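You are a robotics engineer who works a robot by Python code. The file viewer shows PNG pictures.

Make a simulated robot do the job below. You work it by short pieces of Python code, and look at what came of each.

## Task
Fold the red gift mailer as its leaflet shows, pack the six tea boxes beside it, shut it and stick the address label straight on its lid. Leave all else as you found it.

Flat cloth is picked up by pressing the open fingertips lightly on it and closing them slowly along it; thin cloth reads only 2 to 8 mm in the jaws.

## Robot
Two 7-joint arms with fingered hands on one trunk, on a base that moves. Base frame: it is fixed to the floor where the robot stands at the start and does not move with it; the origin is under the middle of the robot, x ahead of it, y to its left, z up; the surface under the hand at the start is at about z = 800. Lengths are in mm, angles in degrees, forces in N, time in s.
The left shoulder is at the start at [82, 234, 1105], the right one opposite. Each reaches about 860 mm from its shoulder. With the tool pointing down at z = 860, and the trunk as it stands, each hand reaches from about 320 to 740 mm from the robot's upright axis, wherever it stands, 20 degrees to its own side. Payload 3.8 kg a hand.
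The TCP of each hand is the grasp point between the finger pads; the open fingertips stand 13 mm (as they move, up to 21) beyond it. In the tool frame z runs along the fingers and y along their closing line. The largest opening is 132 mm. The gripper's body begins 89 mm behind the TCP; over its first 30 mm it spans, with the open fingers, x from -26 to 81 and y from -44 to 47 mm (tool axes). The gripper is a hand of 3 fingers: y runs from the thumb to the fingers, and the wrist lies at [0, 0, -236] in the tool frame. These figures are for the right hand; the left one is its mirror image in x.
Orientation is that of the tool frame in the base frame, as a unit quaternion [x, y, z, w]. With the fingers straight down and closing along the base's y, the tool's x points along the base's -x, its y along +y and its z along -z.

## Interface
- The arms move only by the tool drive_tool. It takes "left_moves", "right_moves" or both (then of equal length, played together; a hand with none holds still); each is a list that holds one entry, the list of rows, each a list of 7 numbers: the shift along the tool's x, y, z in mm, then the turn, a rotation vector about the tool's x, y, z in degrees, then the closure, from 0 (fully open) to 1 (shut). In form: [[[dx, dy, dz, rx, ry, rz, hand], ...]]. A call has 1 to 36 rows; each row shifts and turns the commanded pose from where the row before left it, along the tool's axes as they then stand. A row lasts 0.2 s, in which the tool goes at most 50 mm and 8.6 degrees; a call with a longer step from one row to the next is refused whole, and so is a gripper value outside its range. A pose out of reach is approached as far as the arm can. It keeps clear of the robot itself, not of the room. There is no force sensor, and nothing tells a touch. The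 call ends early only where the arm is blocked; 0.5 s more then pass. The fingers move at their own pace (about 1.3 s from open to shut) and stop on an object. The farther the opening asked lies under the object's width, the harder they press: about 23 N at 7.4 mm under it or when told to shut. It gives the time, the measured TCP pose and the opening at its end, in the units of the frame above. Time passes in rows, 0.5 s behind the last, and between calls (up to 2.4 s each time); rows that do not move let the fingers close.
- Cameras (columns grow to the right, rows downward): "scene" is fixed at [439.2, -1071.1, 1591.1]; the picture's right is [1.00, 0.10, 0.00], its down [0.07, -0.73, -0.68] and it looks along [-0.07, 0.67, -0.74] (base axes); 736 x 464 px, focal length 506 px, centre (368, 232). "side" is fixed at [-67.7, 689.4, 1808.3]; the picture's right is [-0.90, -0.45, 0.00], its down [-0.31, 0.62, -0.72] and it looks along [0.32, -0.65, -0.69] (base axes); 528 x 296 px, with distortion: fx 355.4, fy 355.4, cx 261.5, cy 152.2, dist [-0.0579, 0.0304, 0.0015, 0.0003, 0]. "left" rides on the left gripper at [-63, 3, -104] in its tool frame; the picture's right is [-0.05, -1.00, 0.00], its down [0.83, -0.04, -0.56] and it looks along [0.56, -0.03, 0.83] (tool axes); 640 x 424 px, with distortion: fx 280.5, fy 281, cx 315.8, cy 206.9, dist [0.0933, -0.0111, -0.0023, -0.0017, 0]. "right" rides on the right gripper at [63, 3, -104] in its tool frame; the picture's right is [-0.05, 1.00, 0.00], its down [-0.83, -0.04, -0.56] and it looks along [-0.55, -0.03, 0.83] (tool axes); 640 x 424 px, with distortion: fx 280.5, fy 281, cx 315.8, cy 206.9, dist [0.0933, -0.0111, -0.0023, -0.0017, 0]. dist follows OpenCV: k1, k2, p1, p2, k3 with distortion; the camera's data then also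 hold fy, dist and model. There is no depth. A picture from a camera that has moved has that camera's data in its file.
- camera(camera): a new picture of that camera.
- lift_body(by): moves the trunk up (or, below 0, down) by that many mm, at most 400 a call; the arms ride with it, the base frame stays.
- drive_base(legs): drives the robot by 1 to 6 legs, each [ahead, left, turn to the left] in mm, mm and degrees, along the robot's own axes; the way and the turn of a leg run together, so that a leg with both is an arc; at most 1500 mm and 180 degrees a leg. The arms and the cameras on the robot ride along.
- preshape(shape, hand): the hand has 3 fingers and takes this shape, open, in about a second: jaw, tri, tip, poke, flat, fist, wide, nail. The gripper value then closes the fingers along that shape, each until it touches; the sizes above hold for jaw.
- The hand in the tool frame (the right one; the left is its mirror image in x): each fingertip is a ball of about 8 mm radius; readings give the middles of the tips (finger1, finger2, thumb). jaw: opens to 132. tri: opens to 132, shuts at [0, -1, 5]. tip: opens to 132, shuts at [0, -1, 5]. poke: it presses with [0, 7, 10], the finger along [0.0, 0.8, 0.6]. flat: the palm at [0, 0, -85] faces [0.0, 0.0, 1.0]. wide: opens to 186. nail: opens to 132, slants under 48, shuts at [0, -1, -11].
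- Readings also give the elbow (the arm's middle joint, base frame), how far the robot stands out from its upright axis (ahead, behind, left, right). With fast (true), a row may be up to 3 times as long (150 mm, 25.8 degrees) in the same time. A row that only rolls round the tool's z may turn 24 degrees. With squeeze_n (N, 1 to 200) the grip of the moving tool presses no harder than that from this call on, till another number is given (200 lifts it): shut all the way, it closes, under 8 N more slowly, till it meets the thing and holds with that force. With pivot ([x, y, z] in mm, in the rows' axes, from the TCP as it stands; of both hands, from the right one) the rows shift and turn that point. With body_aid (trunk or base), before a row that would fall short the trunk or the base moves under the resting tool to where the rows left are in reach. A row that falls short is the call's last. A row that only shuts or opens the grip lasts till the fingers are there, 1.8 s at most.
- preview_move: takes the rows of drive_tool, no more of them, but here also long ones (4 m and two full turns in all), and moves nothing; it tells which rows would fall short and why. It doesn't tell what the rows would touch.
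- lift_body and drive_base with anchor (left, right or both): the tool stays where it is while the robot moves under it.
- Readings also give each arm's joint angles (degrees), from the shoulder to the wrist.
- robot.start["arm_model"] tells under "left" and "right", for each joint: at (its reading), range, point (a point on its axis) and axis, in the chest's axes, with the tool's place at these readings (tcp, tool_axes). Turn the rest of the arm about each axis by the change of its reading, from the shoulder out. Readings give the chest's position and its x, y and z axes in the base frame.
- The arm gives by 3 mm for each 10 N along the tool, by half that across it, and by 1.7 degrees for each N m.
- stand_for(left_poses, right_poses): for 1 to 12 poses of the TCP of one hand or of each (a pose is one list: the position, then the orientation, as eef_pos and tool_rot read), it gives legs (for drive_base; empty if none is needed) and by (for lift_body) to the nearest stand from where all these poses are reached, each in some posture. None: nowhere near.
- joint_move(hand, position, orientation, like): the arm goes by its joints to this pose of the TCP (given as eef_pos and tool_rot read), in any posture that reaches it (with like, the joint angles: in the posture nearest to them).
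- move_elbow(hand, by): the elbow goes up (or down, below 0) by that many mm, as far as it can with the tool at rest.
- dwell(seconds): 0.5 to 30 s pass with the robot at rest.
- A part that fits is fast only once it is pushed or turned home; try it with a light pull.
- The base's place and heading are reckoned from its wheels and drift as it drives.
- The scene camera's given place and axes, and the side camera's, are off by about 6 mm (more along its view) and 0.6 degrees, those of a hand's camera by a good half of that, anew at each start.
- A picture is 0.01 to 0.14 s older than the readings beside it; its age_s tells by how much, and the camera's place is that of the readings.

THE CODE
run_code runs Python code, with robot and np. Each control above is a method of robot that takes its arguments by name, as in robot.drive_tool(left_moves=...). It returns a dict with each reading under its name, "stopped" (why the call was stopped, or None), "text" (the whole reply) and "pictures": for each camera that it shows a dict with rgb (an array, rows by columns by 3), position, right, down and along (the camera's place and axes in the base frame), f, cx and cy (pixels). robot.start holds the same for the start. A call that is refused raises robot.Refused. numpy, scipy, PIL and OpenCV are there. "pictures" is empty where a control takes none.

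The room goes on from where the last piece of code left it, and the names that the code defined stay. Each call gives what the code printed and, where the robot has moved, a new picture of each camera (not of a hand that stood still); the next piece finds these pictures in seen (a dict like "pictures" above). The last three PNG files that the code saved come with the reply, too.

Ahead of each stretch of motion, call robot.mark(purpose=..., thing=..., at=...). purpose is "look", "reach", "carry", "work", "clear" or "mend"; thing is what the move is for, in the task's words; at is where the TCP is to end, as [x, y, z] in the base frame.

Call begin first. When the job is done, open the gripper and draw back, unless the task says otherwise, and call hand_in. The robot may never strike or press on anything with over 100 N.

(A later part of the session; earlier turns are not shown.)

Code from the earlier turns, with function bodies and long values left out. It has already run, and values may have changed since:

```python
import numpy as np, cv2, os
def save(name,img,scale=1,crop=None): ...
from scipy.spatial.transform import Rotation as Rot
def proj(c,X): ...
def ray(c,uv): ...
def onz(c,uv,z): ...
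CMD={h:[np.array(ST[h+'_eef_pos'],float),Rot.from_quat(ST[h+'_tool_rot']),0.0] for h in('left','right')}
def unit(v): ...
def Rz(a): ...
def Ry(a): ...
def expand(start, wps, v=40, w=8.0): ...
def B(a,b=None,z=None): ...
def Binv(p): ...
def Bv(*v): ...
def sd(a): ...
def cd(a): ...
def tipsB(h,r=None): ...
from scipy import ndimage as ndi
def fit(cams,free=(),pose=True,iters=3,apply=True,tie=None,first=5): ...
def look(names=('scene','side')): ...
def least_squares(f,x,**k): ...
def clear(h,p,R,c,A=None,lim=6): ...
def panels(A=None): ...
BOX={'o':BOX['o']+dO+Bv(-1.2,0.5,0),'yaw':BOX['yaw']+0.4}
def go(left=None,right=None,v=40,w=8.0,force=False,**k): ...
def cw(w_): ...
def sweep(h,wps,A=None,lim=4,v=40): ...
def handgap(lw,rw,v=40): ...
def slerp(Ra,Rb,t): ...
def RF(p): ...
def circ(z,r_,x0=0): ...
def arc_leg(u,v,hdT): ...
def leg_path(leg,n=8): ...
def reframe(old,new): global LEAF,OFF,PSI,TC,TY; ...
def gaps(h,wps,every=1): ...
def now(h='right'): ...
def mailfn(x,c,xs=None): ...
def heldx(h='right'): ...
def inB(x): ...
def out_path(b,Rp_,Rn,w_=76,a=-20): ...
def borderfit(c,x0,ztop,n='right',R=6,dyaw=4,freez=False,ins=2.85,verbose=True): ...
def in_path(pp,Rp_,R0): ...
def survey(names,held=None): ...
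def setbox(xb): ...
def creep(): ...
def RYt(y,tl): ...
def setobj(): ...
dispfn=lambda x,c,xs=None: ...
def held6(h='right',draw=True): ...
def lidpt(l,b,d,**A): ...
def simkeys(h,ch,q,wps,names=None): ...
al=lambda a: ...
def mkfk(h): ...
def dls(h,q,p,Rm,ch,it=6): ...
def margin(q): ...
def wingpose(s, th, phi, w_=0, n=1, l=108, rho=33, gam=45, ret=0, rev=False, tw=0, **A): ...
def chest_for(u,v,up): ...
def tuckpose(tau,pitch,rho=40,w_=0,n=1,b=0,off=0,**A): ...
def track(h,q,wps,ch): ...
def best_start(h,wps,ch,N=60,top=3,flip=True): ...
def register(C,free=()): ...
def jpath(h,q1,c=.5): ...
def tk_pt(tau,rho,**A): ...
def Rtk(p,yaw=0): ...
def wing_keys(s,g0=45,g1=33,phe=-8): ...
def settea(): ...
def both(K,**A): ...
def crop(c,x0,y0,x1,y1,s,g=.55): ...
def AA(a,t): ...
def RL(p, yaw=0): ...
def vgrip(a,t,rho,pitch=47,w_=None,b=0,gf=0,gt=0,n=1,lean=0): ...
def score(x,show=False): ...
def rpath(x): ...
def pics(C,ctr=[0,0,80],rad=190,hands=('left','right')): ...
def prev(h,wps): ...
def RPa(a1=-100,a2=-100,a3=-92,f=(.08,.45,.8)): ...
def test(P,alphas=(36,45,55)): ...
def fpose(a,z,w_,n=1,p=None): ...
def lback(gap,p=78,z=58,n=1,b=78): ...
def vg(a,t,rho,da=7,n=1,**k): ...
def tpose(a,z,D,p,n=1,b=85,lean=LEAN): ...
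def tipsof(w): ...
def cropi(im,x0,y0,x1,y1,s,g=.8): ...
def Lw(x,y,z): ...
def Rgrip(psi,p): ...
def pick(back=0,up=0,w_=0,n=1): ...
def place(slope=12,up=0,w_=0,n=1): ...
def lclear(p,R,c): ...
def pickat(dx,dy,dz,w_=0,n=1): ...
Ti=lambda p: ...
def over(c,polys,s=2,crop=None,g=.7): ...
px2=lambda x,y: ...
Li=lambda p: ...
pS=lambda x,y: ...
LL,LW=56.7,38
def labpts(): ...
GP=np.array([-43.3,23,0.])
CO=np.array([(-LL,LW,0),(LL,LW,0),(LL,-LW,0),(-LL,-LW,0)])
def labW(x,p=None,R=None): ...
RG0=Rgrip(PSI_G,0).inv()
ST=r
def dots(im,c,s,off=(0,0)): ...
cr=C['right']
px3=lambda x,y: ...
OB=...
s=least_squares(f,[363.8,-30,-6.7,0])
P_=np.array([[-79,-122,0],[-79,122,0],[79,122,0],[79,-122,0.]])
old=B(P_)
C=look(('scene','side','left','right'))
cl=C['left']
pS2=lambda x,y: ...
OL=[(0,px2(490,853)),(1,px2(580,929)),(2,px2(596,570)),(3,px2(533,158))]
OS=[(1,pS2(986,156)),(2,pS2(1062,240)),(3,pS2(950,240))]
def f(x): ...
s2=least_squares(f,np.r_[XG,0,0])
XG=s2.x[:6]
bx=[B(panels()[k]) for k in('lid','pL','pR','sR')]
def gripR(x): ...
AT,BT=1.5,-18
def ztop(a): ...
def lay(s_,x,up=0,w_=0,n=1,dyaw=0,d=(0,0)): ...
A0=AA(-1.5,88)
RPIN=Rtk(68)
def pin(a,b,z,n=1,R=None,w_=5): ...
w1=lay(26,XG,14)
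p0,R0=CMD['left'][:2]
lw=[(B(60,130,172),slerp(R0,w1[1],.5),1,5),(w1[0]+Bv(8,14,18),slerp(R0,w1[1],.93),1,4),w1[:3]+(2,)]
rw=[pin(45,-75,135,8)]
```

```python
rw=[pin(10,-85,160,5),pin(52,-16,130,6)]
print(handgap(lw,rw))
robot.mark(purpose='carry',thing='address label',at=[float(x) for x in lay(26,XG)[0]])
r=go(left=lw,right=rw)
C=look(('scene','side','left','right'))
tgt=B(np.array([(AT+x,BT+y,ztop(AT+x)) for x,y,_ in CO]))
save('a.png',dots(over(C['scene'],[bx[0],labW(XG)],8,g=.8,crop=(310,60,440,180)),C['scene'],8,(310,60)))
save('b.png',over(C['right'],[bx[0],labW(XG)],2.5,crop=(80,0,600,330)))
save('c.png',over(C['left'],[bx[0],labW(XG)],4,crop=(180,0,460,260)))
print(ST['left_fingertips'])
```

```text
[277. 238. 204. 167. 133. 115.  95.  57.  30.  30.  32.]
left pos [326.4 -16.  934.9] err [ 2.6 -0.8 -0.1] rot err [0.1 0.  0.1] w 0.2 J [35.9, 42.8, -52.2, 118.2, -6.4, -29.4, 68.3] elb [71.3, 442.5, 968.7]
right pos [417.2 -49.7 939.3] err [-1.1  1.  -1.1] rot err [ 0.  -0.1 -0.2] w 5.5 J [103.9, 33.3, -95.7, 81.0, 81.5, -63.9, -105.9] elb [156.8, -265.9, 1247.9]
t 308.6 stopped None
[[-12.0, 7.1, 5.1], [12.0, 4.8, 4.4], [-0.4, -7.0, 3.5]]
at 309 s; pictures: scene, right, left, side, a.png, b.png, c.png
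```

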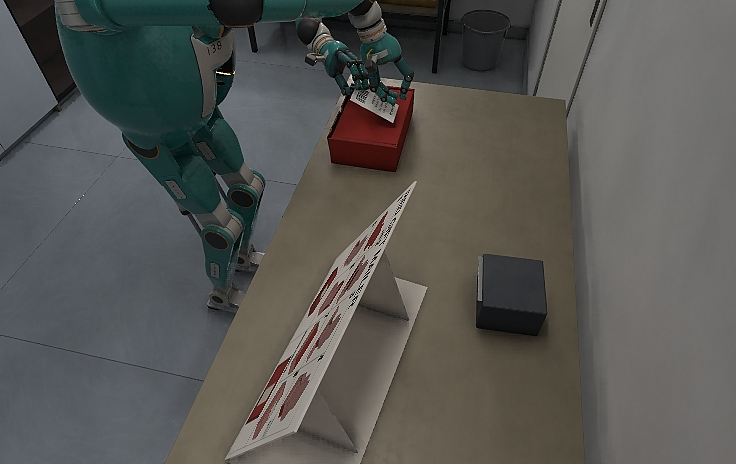

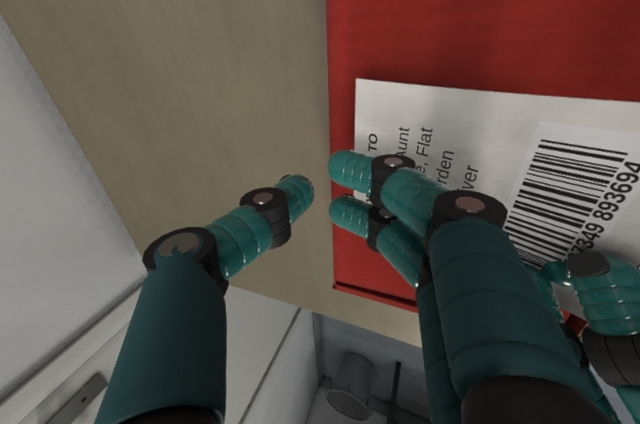

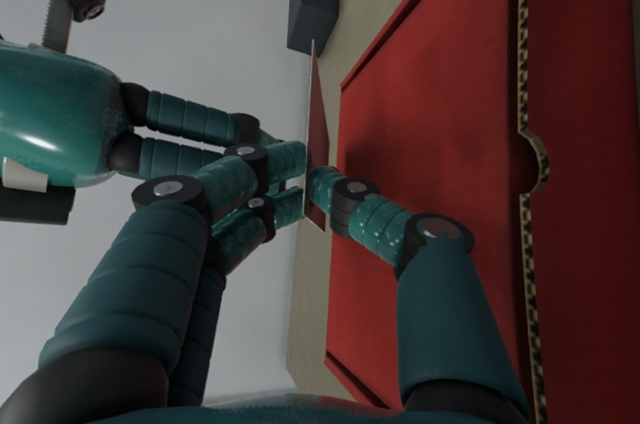

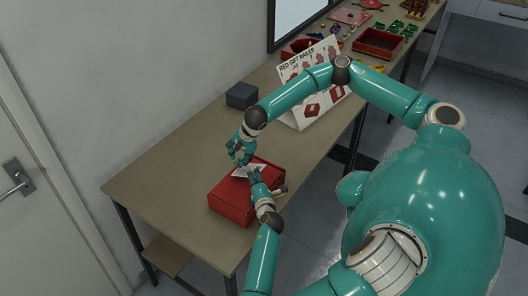

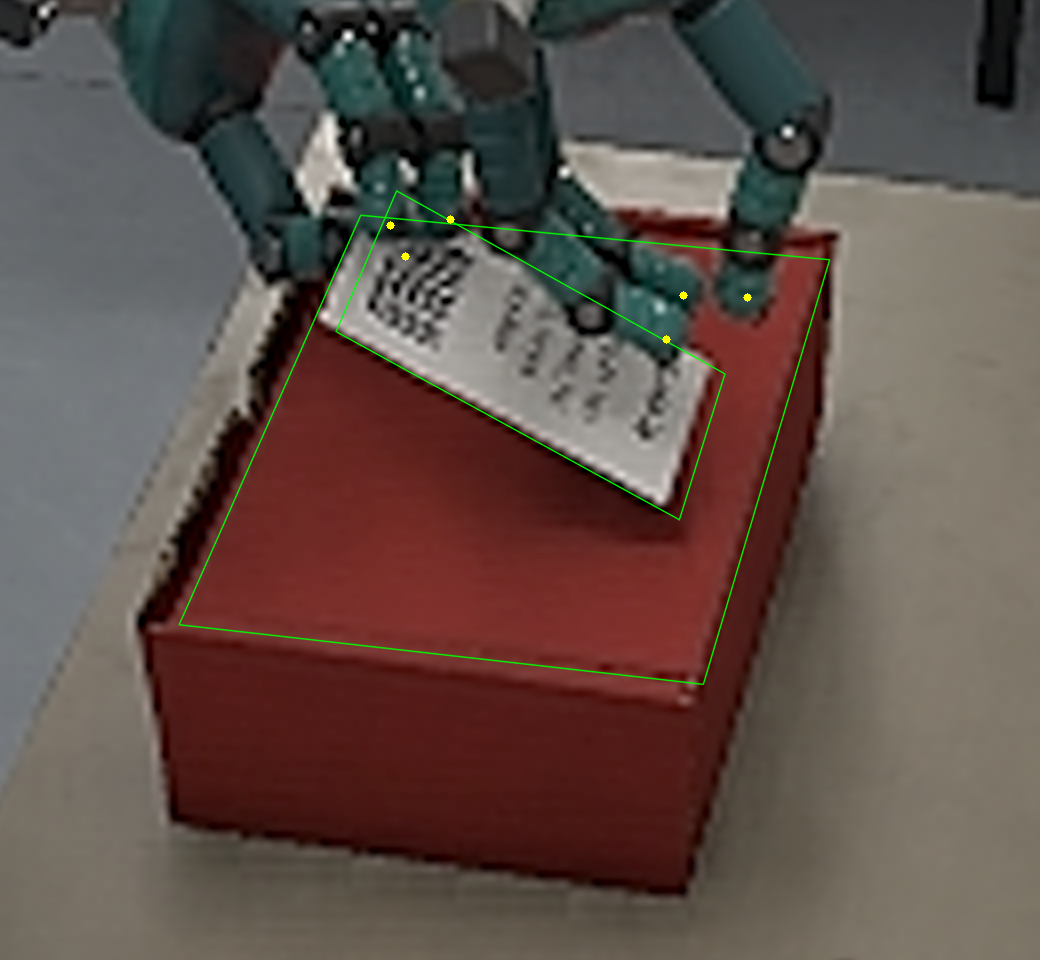

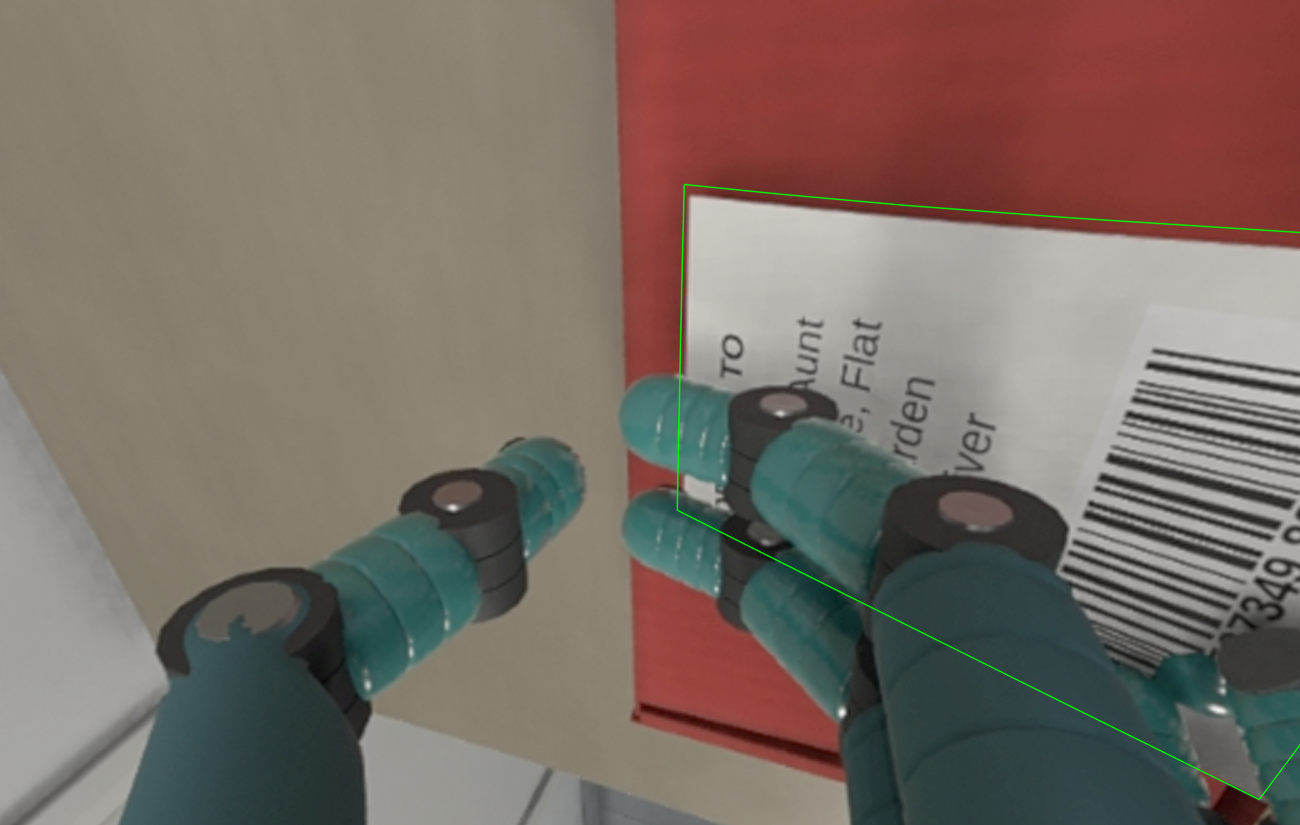

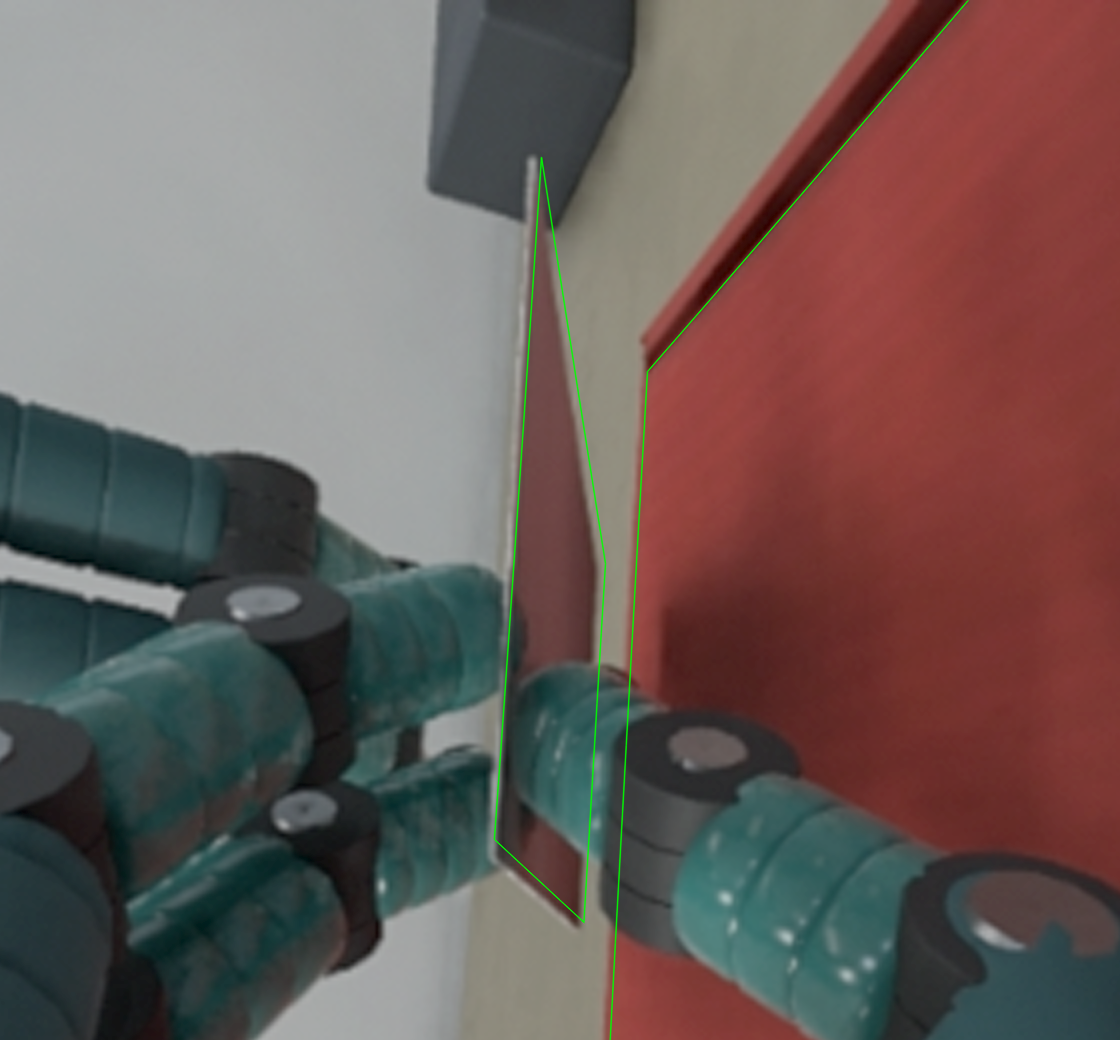

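```python
cr=C['right']; cl=C['left']; sc=C['scene']
pR=lambda x,y:(80+(x+.5)/2.5-.5,(y+.5)/2.5-.5); pS3=lambda x,y:(310+(x+.5)/8-.5,60+(y+.5)/8-.5)
def edgepx(c,P,Q,fun,rad=8,n=14,t0=.05,t1=.95):
    # subpixel edge points near the projected segment
    im=cv2.GaussianBlur(fun(c['rgb'].astype(np.float32)),(0,0),.6); out=[]; H_,W_=im.shape
    for t in np.linspace(t0,t1,n):
        X=P+(Q-P)*t; u=proj(c,X); d=unit(proj(c,X+unit(Q-P))-u); nr=np.array([-d[1],d[0]])
        if not(3<u[0]<W_-4 and 3<u[1]<H_-4): continue
        ks=np.arange(-rad,rad+.01,.1); pts=u+ks[:,None]*nr; v=ndi.map_coordinates(im,[pts[:,1],pts[:,0]],order=1,mode='nearest'); g=np.abs(v[10:]-v[:-10]); g=ndi.gaussian_filter1d(g,3); k=g.argmax()
        out.append(u+ks[k+5]*nr)
    return np.array(out)
green=lambda im:im[...,1]; redn=lambda im:im[...,0]-im[...,1]
eb=edgepx(cr,B(80,-75,74),B(80,-15,74),redn); Xb=np.array([Binv(onz(cr,u,802+74)) for u in eb]); print('back edge',Xb[[0,-1]].round(1),np.degrees(np.polyfit(Xb[:,1],Xb[:,0],1)[0]).round(2),Binv(onz(cr,pR(635,715),802+74)).round(1))
W=labW(XG); e1=edgepx(cr,W[2],W[3],green,t1=.75); e2=edgepx(cr,W[2],W[1],green,t1=.4,n=8)
def linres(c,P,Q,U_):
    n_=unit(np.cross(P-c['position'],Q-c['position'])); return np.array([ray(c,u)[1]@n_ for u in U_])*c['f']
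OL=[(0,px2(493,848)),(1,px2(581,926)),(2,px2(598,570)),(3,px2(534,157))]; OS=[(1,pS3(714,362)),(2,pS3(668,504)),(3,pS3(319,318))]
def f(x):
    W=labW(x); return np.r_[np.ravel([(proj(cl,W[i])-u)*([1,.3] if i==2 else 1) for i,u in OL]),np.ravel([proj(sc,W[i])-u+x[6:8] for i,u in OS]),.5*linres(cr,W[2]+x[8:],W[3]+x[8:],e1),.5*linres(cr,W[2]+x[8:],W[1]+x[8:],e2),x[6:8]*.5,x[8:]*.6]
s2=least_squares(f,np.r_[XG,0,0,0,0,0]); print(s2.x.round(1),np.abs(s2.fun).max().round(1)); XG=s2.x[:6]
def labrep(W):
    Wb=Binv(W); d=Wb[1]-Wb[0]; e=Wb[1]-Wb[2]
    print(Wb.round(1).tolist(),'yaw side',np.degrees(np.arctan2(d[1],d[0])).round(1),'yaw far edge',np.degrees(np.arctan2(-e[0],e[1])).round(1),'slope',np.degrees(np.arcsin(-d[2]/np.linalg.norm(d))).round(1))
labrep(labW(XG)); labrep(labW(XG)+s2.x[8:])
print([(gripR(XG).inv().apply(np.array(t)-XG[:3])+GP).round(1) for t in ST['left_fingertips']])
```

```text
back edge [[ 79.8 -72.   74. ]
 [ 79.6 -18.   74. ]] -0.28 [ 79.2 121.1  74. ]
[ 1.6  1.3  4.8  7.3  0.6 -5.  -1.1 -0.8 -0.5  0.4 -0.1] 0.6
[[-42.7, 20.7, 138.5], [59.5, 21.0, 89.3], [60.0, -55.0, 89.9], [-42.2, -55.3, 139.1]] yaw side 0.2 yaw far edge 0.4 slope 25.7
[[-43.2, 21.1, 138.4], [58.9, 21.4, 89.2], [59.4, -54.6, 89.8], [-42.7, -54.9, 139.0]] yaw side 0.2 yaw far edge 0.4 slope 25.7
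[array([-53.1,  12.9,   4.6]), array([-37.2,  31. ,   4.3]), array([-44.4,  22.2,  -8.5])]
at 309 s; pictures: none, as the robot has not moved
```

```python
def xg(rx,rz): return np.r_[XG[:3],rx,XG[4],rz]
lw=[lay(26,XG,3,n=1,d=(-1,0)),lay(26,XG,0,n=1,d=(-1,0)),lay(21.5,xg(-1,-4),0,n=2,d=(-1,0)),lay(17.5,xg(-8.5,-3),0,n=2,d=(-1,0))]
rw=[pin(52,-17,122,2),pin(52,-18,100,4)]
for w in lw: print(Binv(w[0]).round(1),clear('left',*w[:3],A0,12))
print(handgap(lw,rw))
robot.mark(purpose='carry',thing='address label',at=[float(x) for x in lw[-1][0]])
r=go(left=lw,right=rw)
C=look(('scene','side','left','right'))
XG1=xg(-8.5,-3)
save('a.png',dots(over(C['scene'],[bx[0],labW(XG1)],8,g=.8,crop=(310,60,440,180)),C['scene'],8,(310,60)))
save('b.png',over(C['right'],[bx[0],labW(XG1)],2.5,crop=(80,0,600,330)))
save('c.png',over(C['left'],[bx[0],labW(XG1)],4,crop=(180,0,460,260)))
print(ST['left_fingertips'],tipsB('right'))
```

```text
[-37.6   7.  121.4] {}
[-37.6   7.  118.4] {'front': 'thp 10'}
[-40.6   7.1 111.6] {'front': 'thp 7', 'lid': 'thp 12', 'tuck': 'thp 12'}
[-42.9   7.2 105.4] {'front': 'thp 5', 'lid': 'thm 11', 'tuck': 'thm 11'}
[37. 36. 36. 35. 34. 34.]
left pos [320.8 -14.4 908.4] err [1.9 1.3 1. ] rot err [-0.2  0.1  0.3] w 0.2 J [45.4, 47.5, -61.3, 118.2, 3.9, -34.2, 65.9] elb [107.0, 450.3, 1014.3]
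right pos [419.  -51.9 911.6] err [0.9 0.7 1.2] rot err [-0.1  0.  -0.2] w 5.5 J [101.0, 32.0, -96.8, 79.7, 79.0, -61.9, -105.1] elb [159.2, -265.7, 1227.2]
t 310.2 stopped None
[[-12.0, 5.0, 3.3], [11.4, 4.9, 4.8], [-0.2, -8.4, 3.2]] [[ 52.4 -28.8 101.2]
 [ 52.8  -4.4 100.6]
 [ 73.5 -17.  110.6]]
at 310 s; pictures: scene, right, left, side, a.png, b.png, c.png
```

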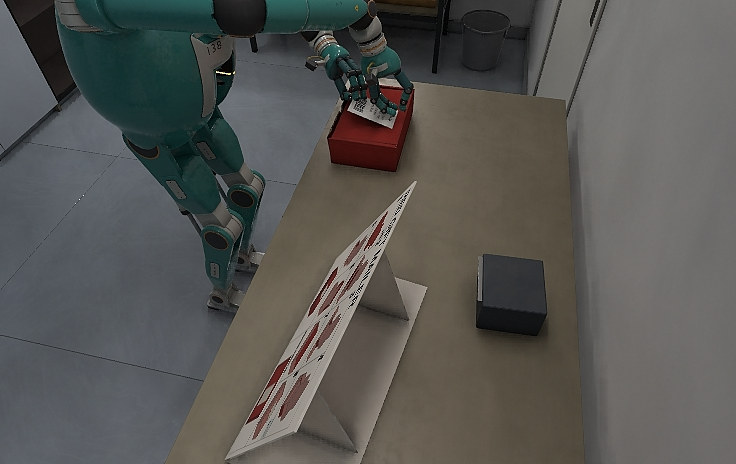

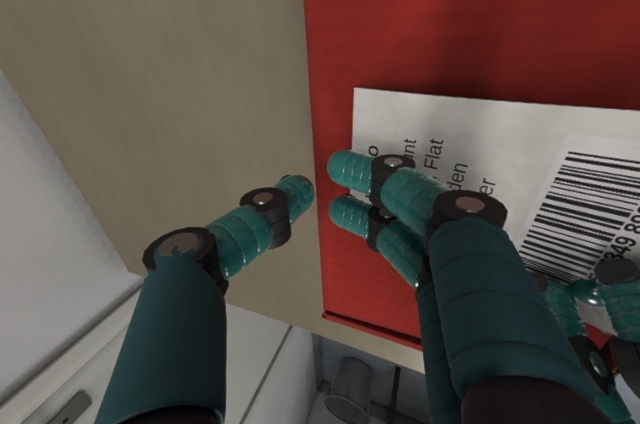

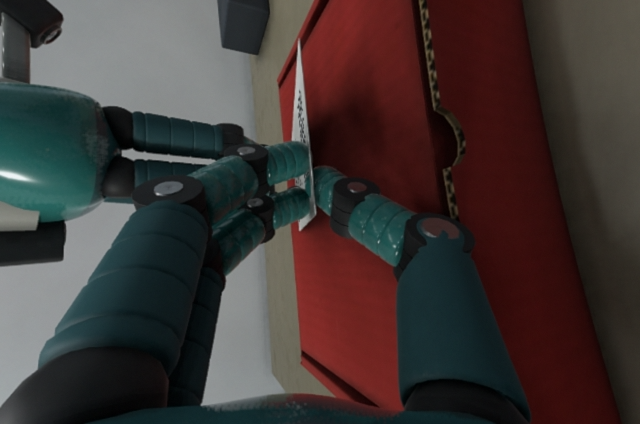

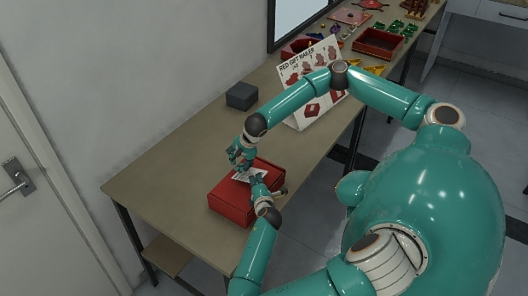

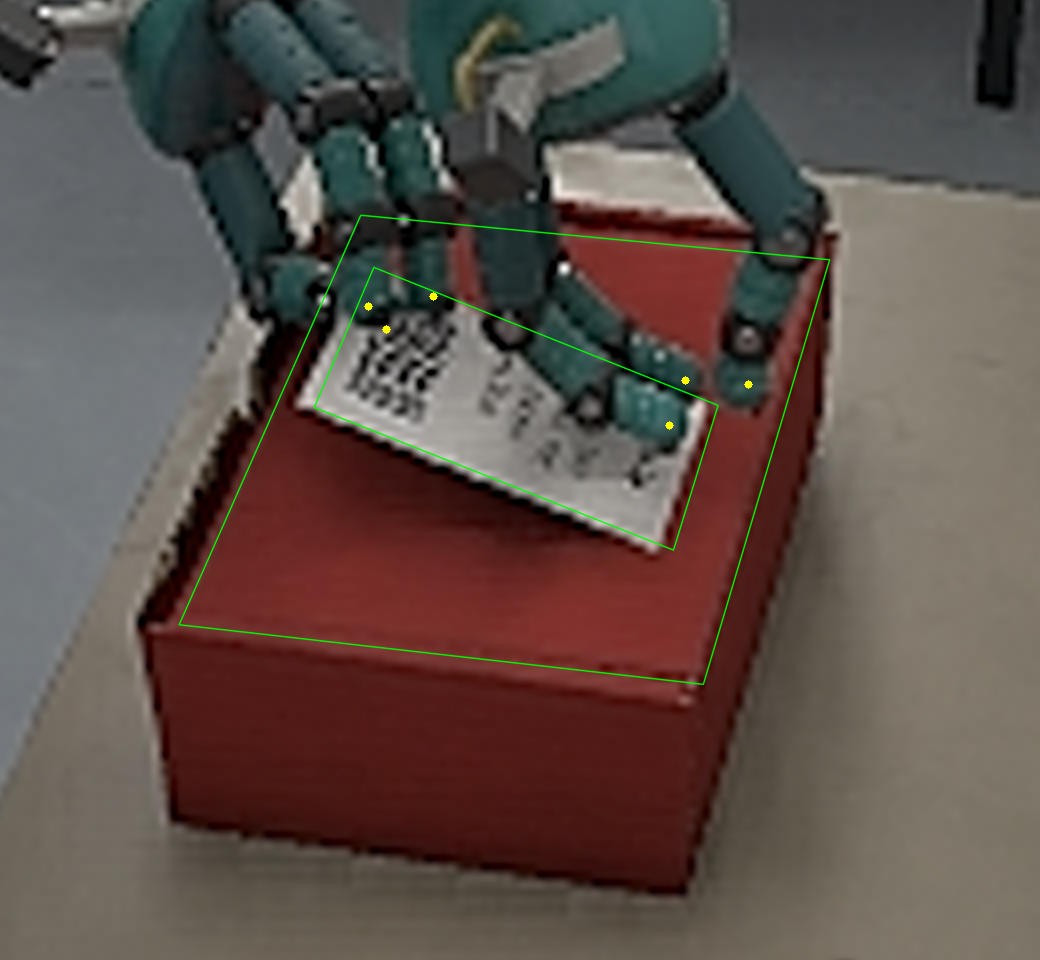

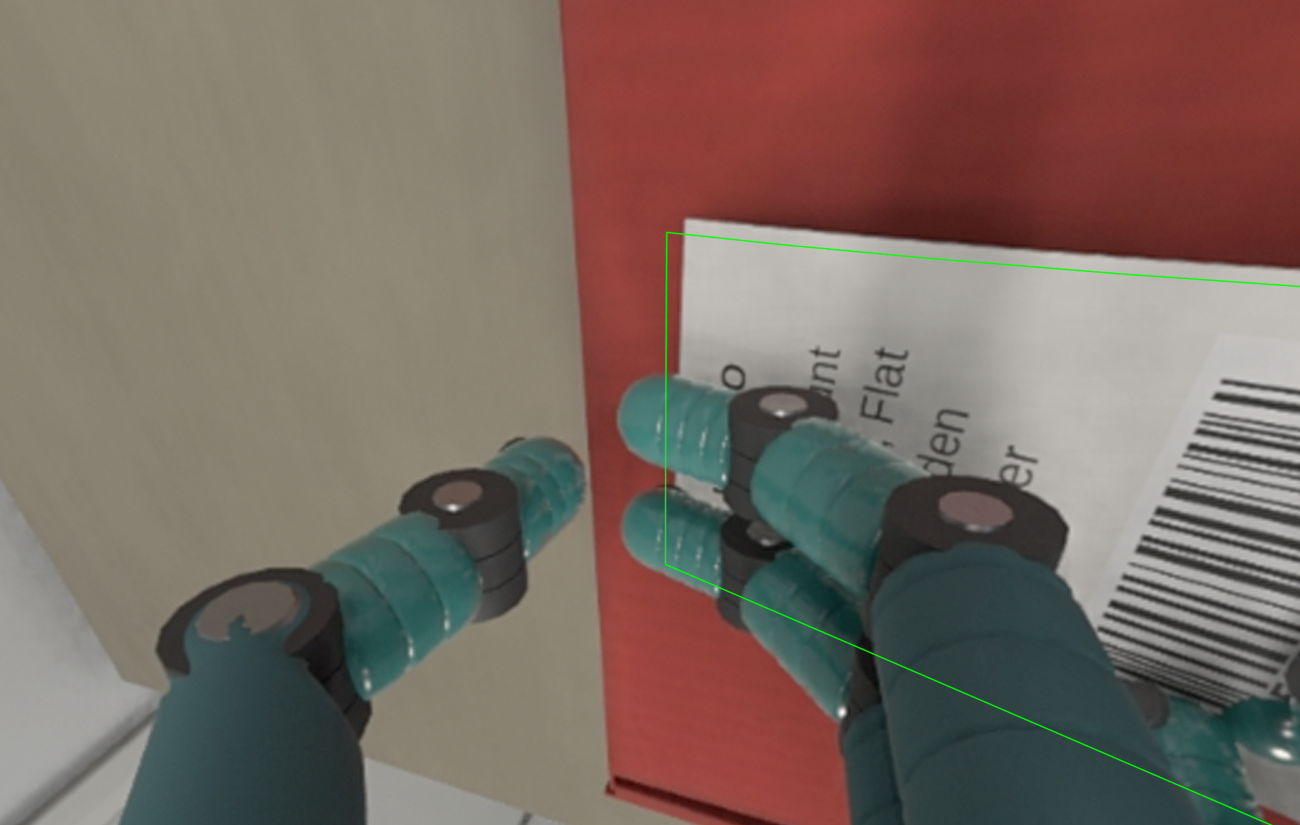

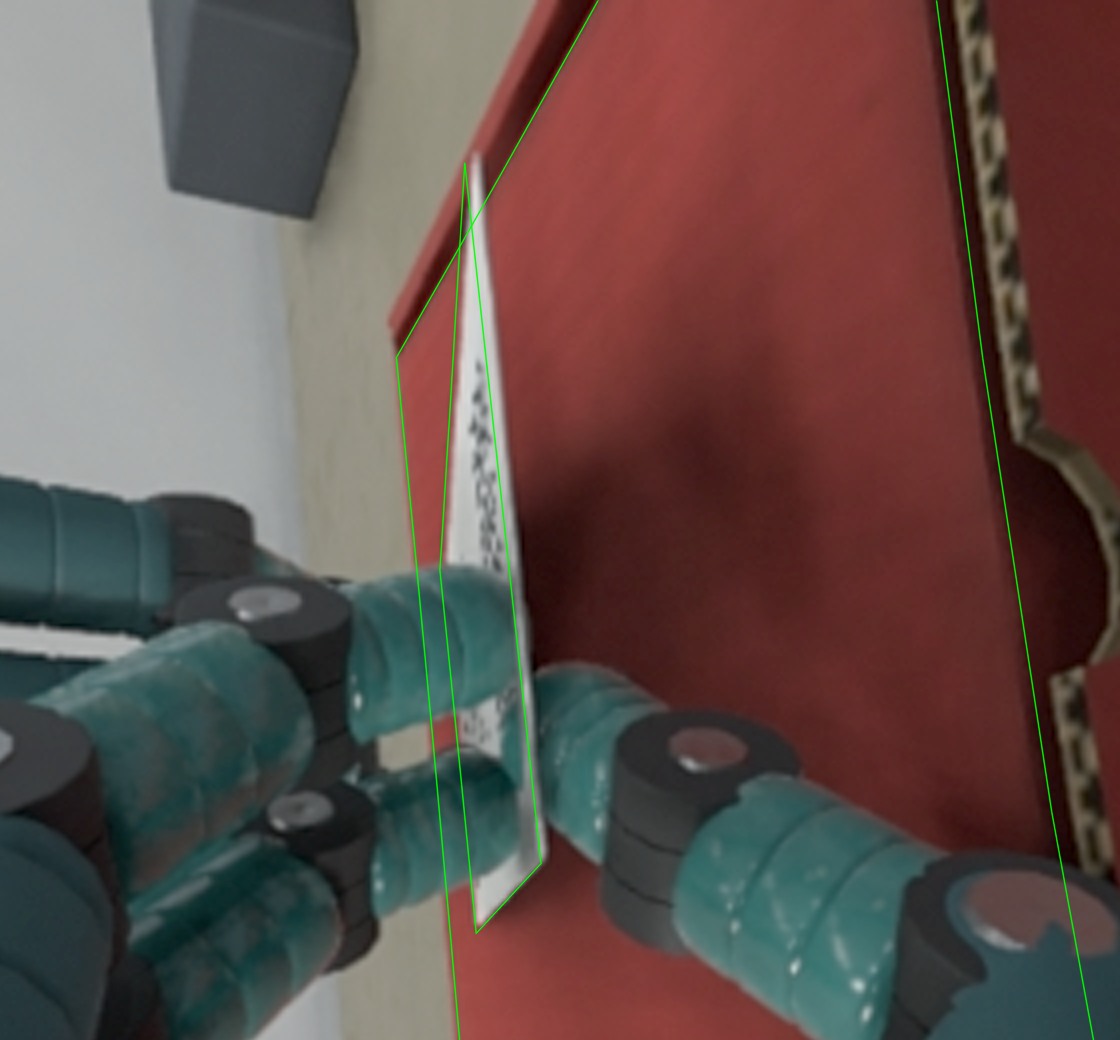

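```python
cr=C['right']
eb=edgepx(cr,B(80,-70,74),B(80,-25,74),redn,rad=5); Xb=np.array([Binv(onz(cr,u,802+74)) for u in eb]); print('back edge',Xb[[0,-1]].round(1),np.degrees(np.polyfit(Xb[:,1],Xb[:,0],1)[0]).round(2),Binv(onz(cr,pR(608,790),802+74)).round(1))
fr=onz(cr,pR(685,219),802+74.8); print('far right corner',Binv(fr).round(1))
e2=edgepx(cr,fr,fr+Bv(0,28,0),green,rad=4,n=10); X2=np.array([Binv(onz(cr,u,802+74.8)) for u in e2]); print('far edge',X2[[0,-1]].round(1),np.degrees(np.polyfit(X2[:,1],X2[:,0],1)[0]).round(2))
print(Binv(onz(cr,pR(675,485),802+74.8)).round(1))
for sl in(17,18,19):
    e1=edgepx(cr,fr,fr+Bv(-cd(sl),0,sd(sl))*95,green,rad=5,n=12); n_=Bv(sd(sl),0,cd(sl))
    X1=np.array([Binv(p+v*((fr-p)@n_)/(v@n_)) for p,v in(ray(cr,u) for u in e1)]); print(sl,'side yaw',np.degrees(np.polyfit(X1[:,0],X1[:,1],1)[0]).round(2))
print(tipsB('left'))
```

```text
back edge [[ 78.3 -67.8  74. ]
 [ 78.3 -27.5  74. ]] -0.18 [ 78.4 121.3  74. ]
far right corner [ 56.1 -56.1  74.8]
far edge [[ 56.2 -54.7  74.8]
 [ 56.4 -29.5  74.8]] 0.75
[56.9 -0.7 74.8]
17 side yaw -0.61
18 side yaw -0.34
19 side yaw -0.07
[[-45.   -3.  111.7]
 [-28.7  13.3 107.4]
 [-42.3   7.5  97.6]]
at 310 s; pictures: none, as the robot has not moved
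```

```python
robot.mark(purpose='work',thing='address label',at=[float(x) for x in pin(50.5,-18,80.5)[0]])
r=go(right=[pin(50.5,-18,87,2),pin(50.5,-18,80.5,2)])
print(tipsB('right'),ST['right_fingertips'],tipsB('left'))
C=look(('scene','left','right'))
save('a.png',over(C['scene'],[tgt],8,g=.8,crop=(310,60,440,180)))
save('b.png',over(C['right'],[tgt],2.5,crop=(80,0,600,330)))
save('c.png',over(C['left'],[labW(XG1)],4,crop=(180,0,460,260)))
```

```text
right pos [416.6 -49.6 894.9] err [0.  2.9 4. ] rot err [ 0.1 -0.1 -0.1] w 5.4 J [99.4, 31.1, -97.3, 79.2, 77.3, -60.7, -104.3] elb [161.9, -261.6, 1221.8]
t 311.3 stopped None
[[ 50.7 -26.5  84.9]
 [ 50.1  -3.7  84.7]
 [ 70.8 -15.   94. ]] [[11.4, 9.9, 4.6], [-11.4, 10.5, 4.6], [-0.2, -12.2, 3.8]] [[-44.1  -4.4 111.3]
 [-28.9  13.2 107.2]
 [-42.6   7.5  97.4]]
at 311 s; pictures: scene, right, side, a.png, b.png, c.png
```

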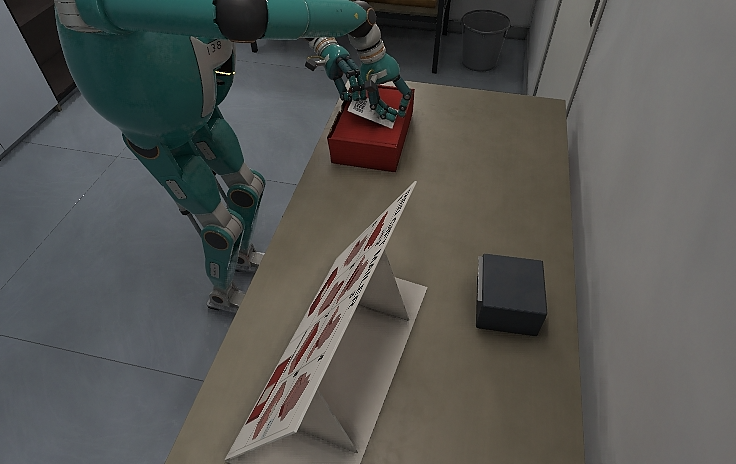

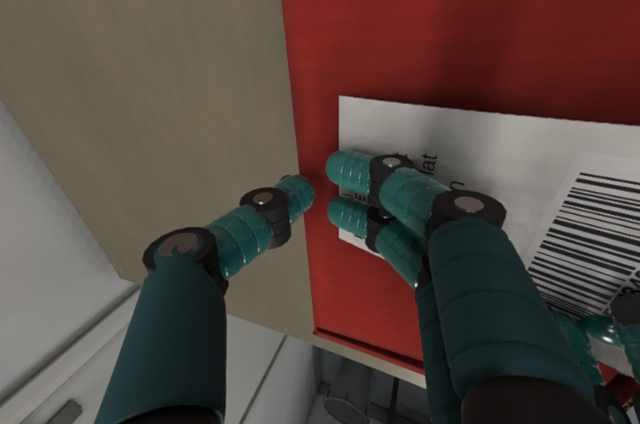

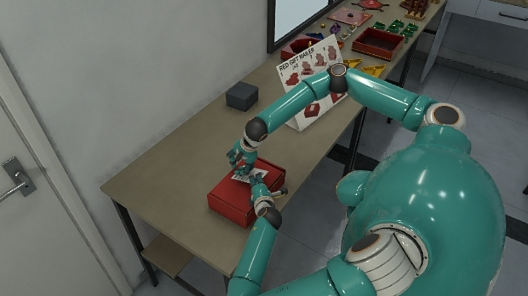

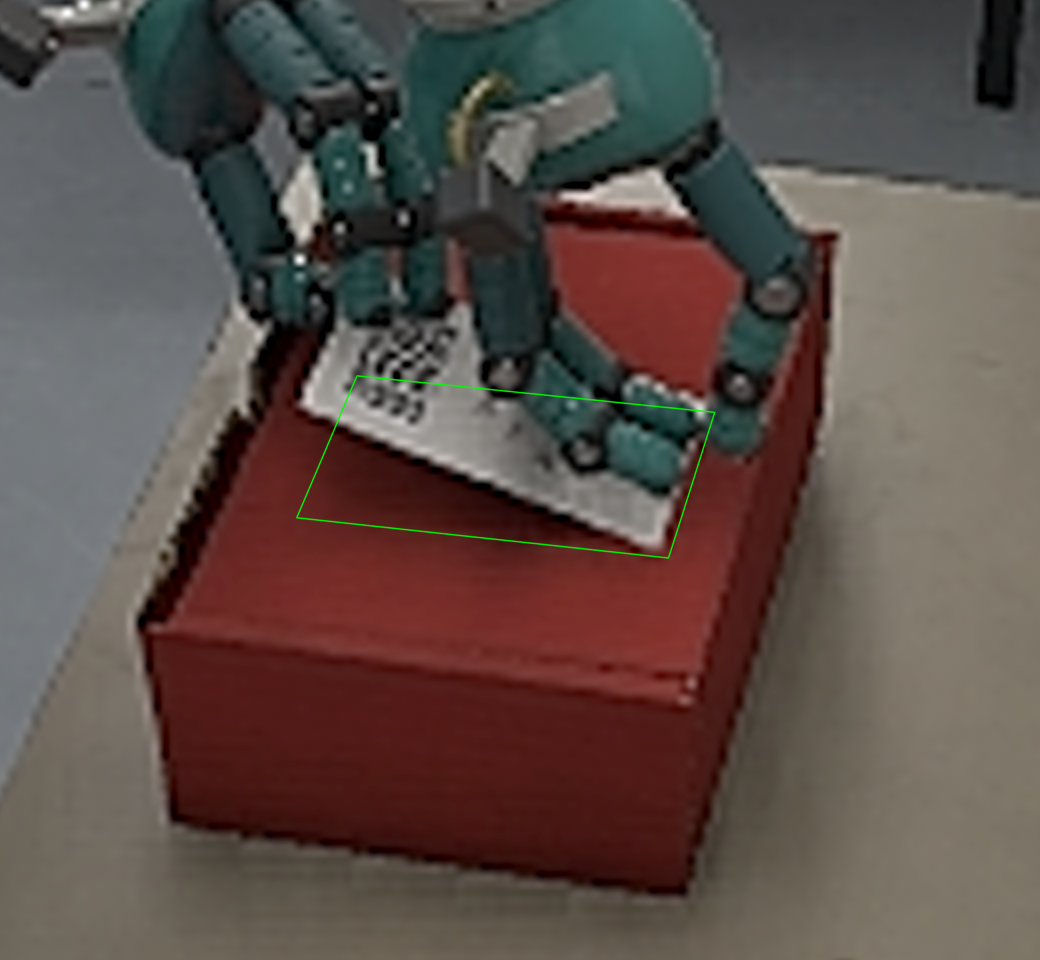

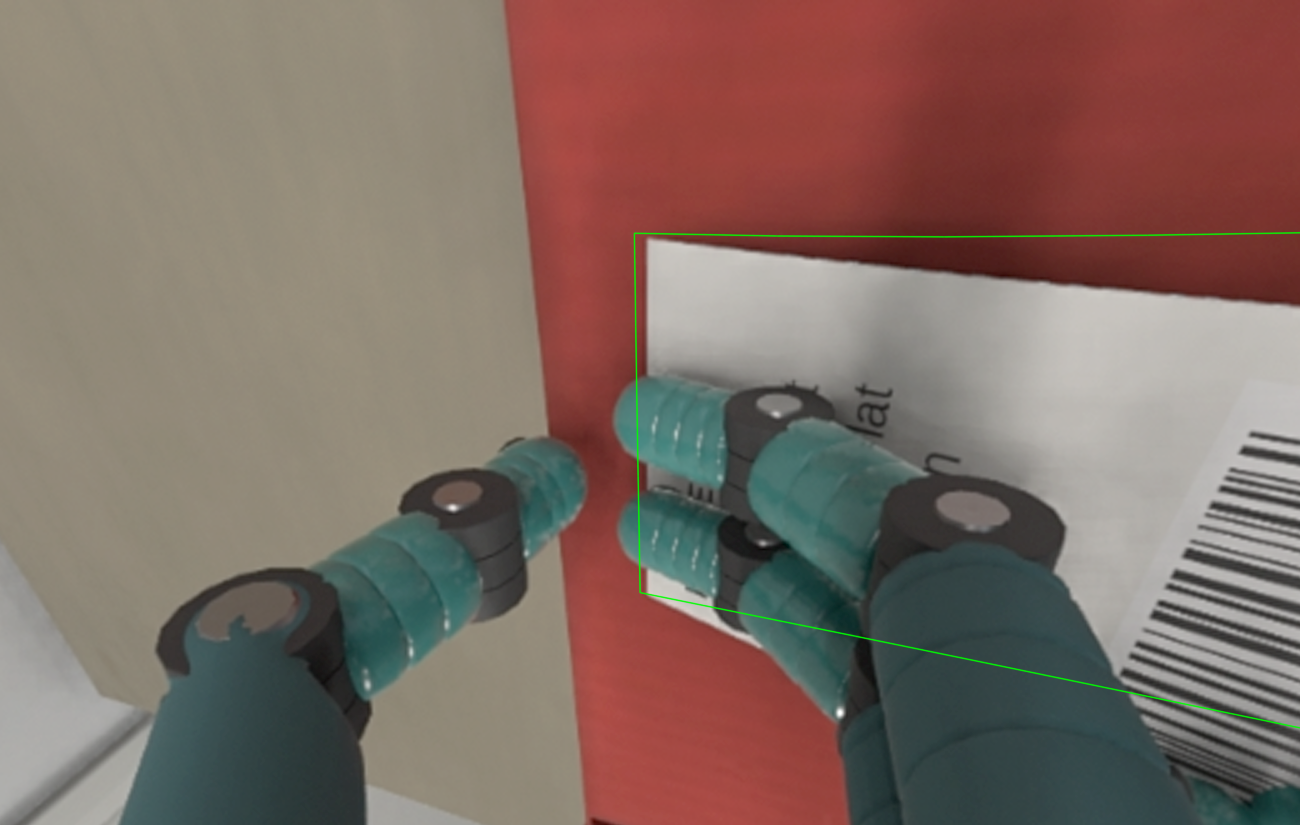

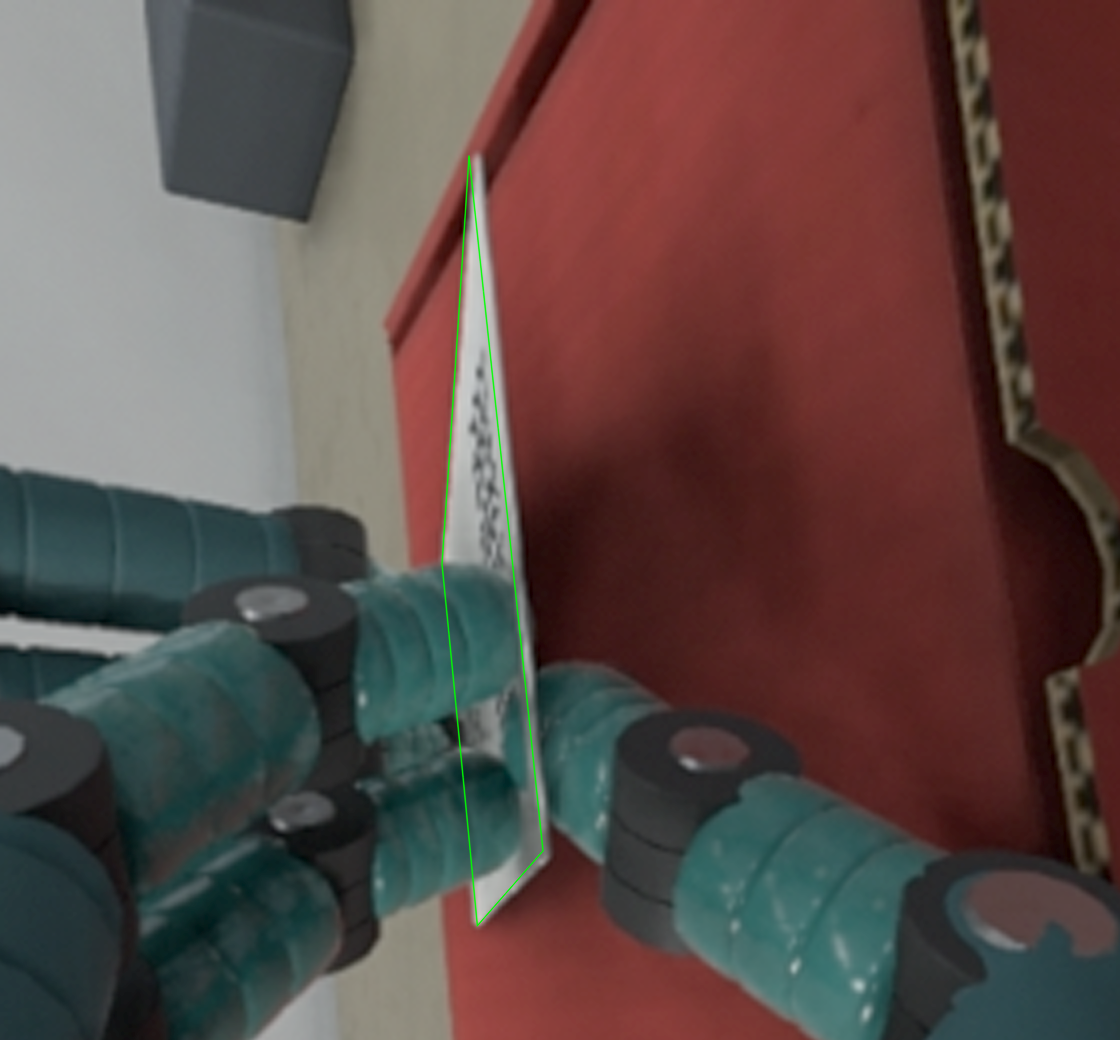

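```python
pl,Rl=CMD['left'][:2]
lw=[(pl,Rl,cw(14),1),(pl+Bv(-24,6,1),Rl,cw(14),4),(pl+Bv(-44,16,6),Rl,cw(20),1),(pl+Bv(-62,80,30),Rl,cw(50),2)]
rw=[tuple(CMD['right'])+(1,),pin(50.5,-18,79.5,4)]
sweep('left',lw,A0,lim=8); gaps('left',lw)
robot.mark(purpose='clear',thing='address label',at=[float(x) for x in lw[-1][0]])
r=go(left=lw[:1]); print(ST['left_fingertips'])
r=go(left=lw[1:],right=rw[1:])
print(tipsB('right'))
C=look(('scene','side','left','right'))
save('a.png',over(C['scene'],[tgt],8,g=.8,crop=(310,60,440,180)))
save('b.png',over(C['right'],[tgt],2.5,crop=(80,0,600,330)))
save('c.png',over(C['left'],[tgt],3,crop=(180,0,560,300)))
```

```text
left 0 {'front': 'thp 2', 'lid': 'thm 7', 'tuck': 'thm 7'}
left 1 {'front': 'thm 3', 'lid': 'thm 8', 'tuck': 'thm 8'}
left 2 {'front': 'thm 4'}
left 3 {'front': 'thm 5'}
left 4 {'front': 'thm 6'}
{'armleaf': (592, 0), 'handleaf': (412, 0), 'armlid': (131, 0), 'handlid': (7, 0)} end [ 36.  65. -56. 135.   3. -32.  69.] elb [-236.  232.  255.]
left pos [319.9 -16.8 913.1] err [ 1.  -1.1  5.7] rot err [ 0.2  0.5 -0. ] w 17.6 J [46.8, 47.8, -61.8, 118.4, 5.4, -34.8, 65.8] elb [112.7, 447.8, 1017.1]
t 312.8 stopped None
[[-11.9, 14.6, 4.0], [12.2, 15.5, 4.8], [-0.1, -18.0, 4.3]]
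left pos [267.   70.4 937.7] err [ 0.4 -0.6  0.3] rot err [-0.   0.2 -0.1] w 49.4 J [35.4, 65.4, -55.4, 135.0, 3.3, -31.5, 69.0] elb [54.2, 529.4, 1056.7]
right pos [416.3 -50.8 893.4] err [-0.3  1.7  3.5] rot err [-0.  -0.2 -0.2] w 5.9 J [99.4, 31.1, -97.3, 79.5, 77.1, -60.7, -103.9] elb [159.0, -262.7, 1215.9]
t 314.8 stopped None
[[ 49.1 -28.   82.1]
 [ 49.5  -4.9  81.8]
 [ 70.7 -16.2  92.5]]
at 315 s; pictures: scene, left, side, a.png, b.png, c.png
```

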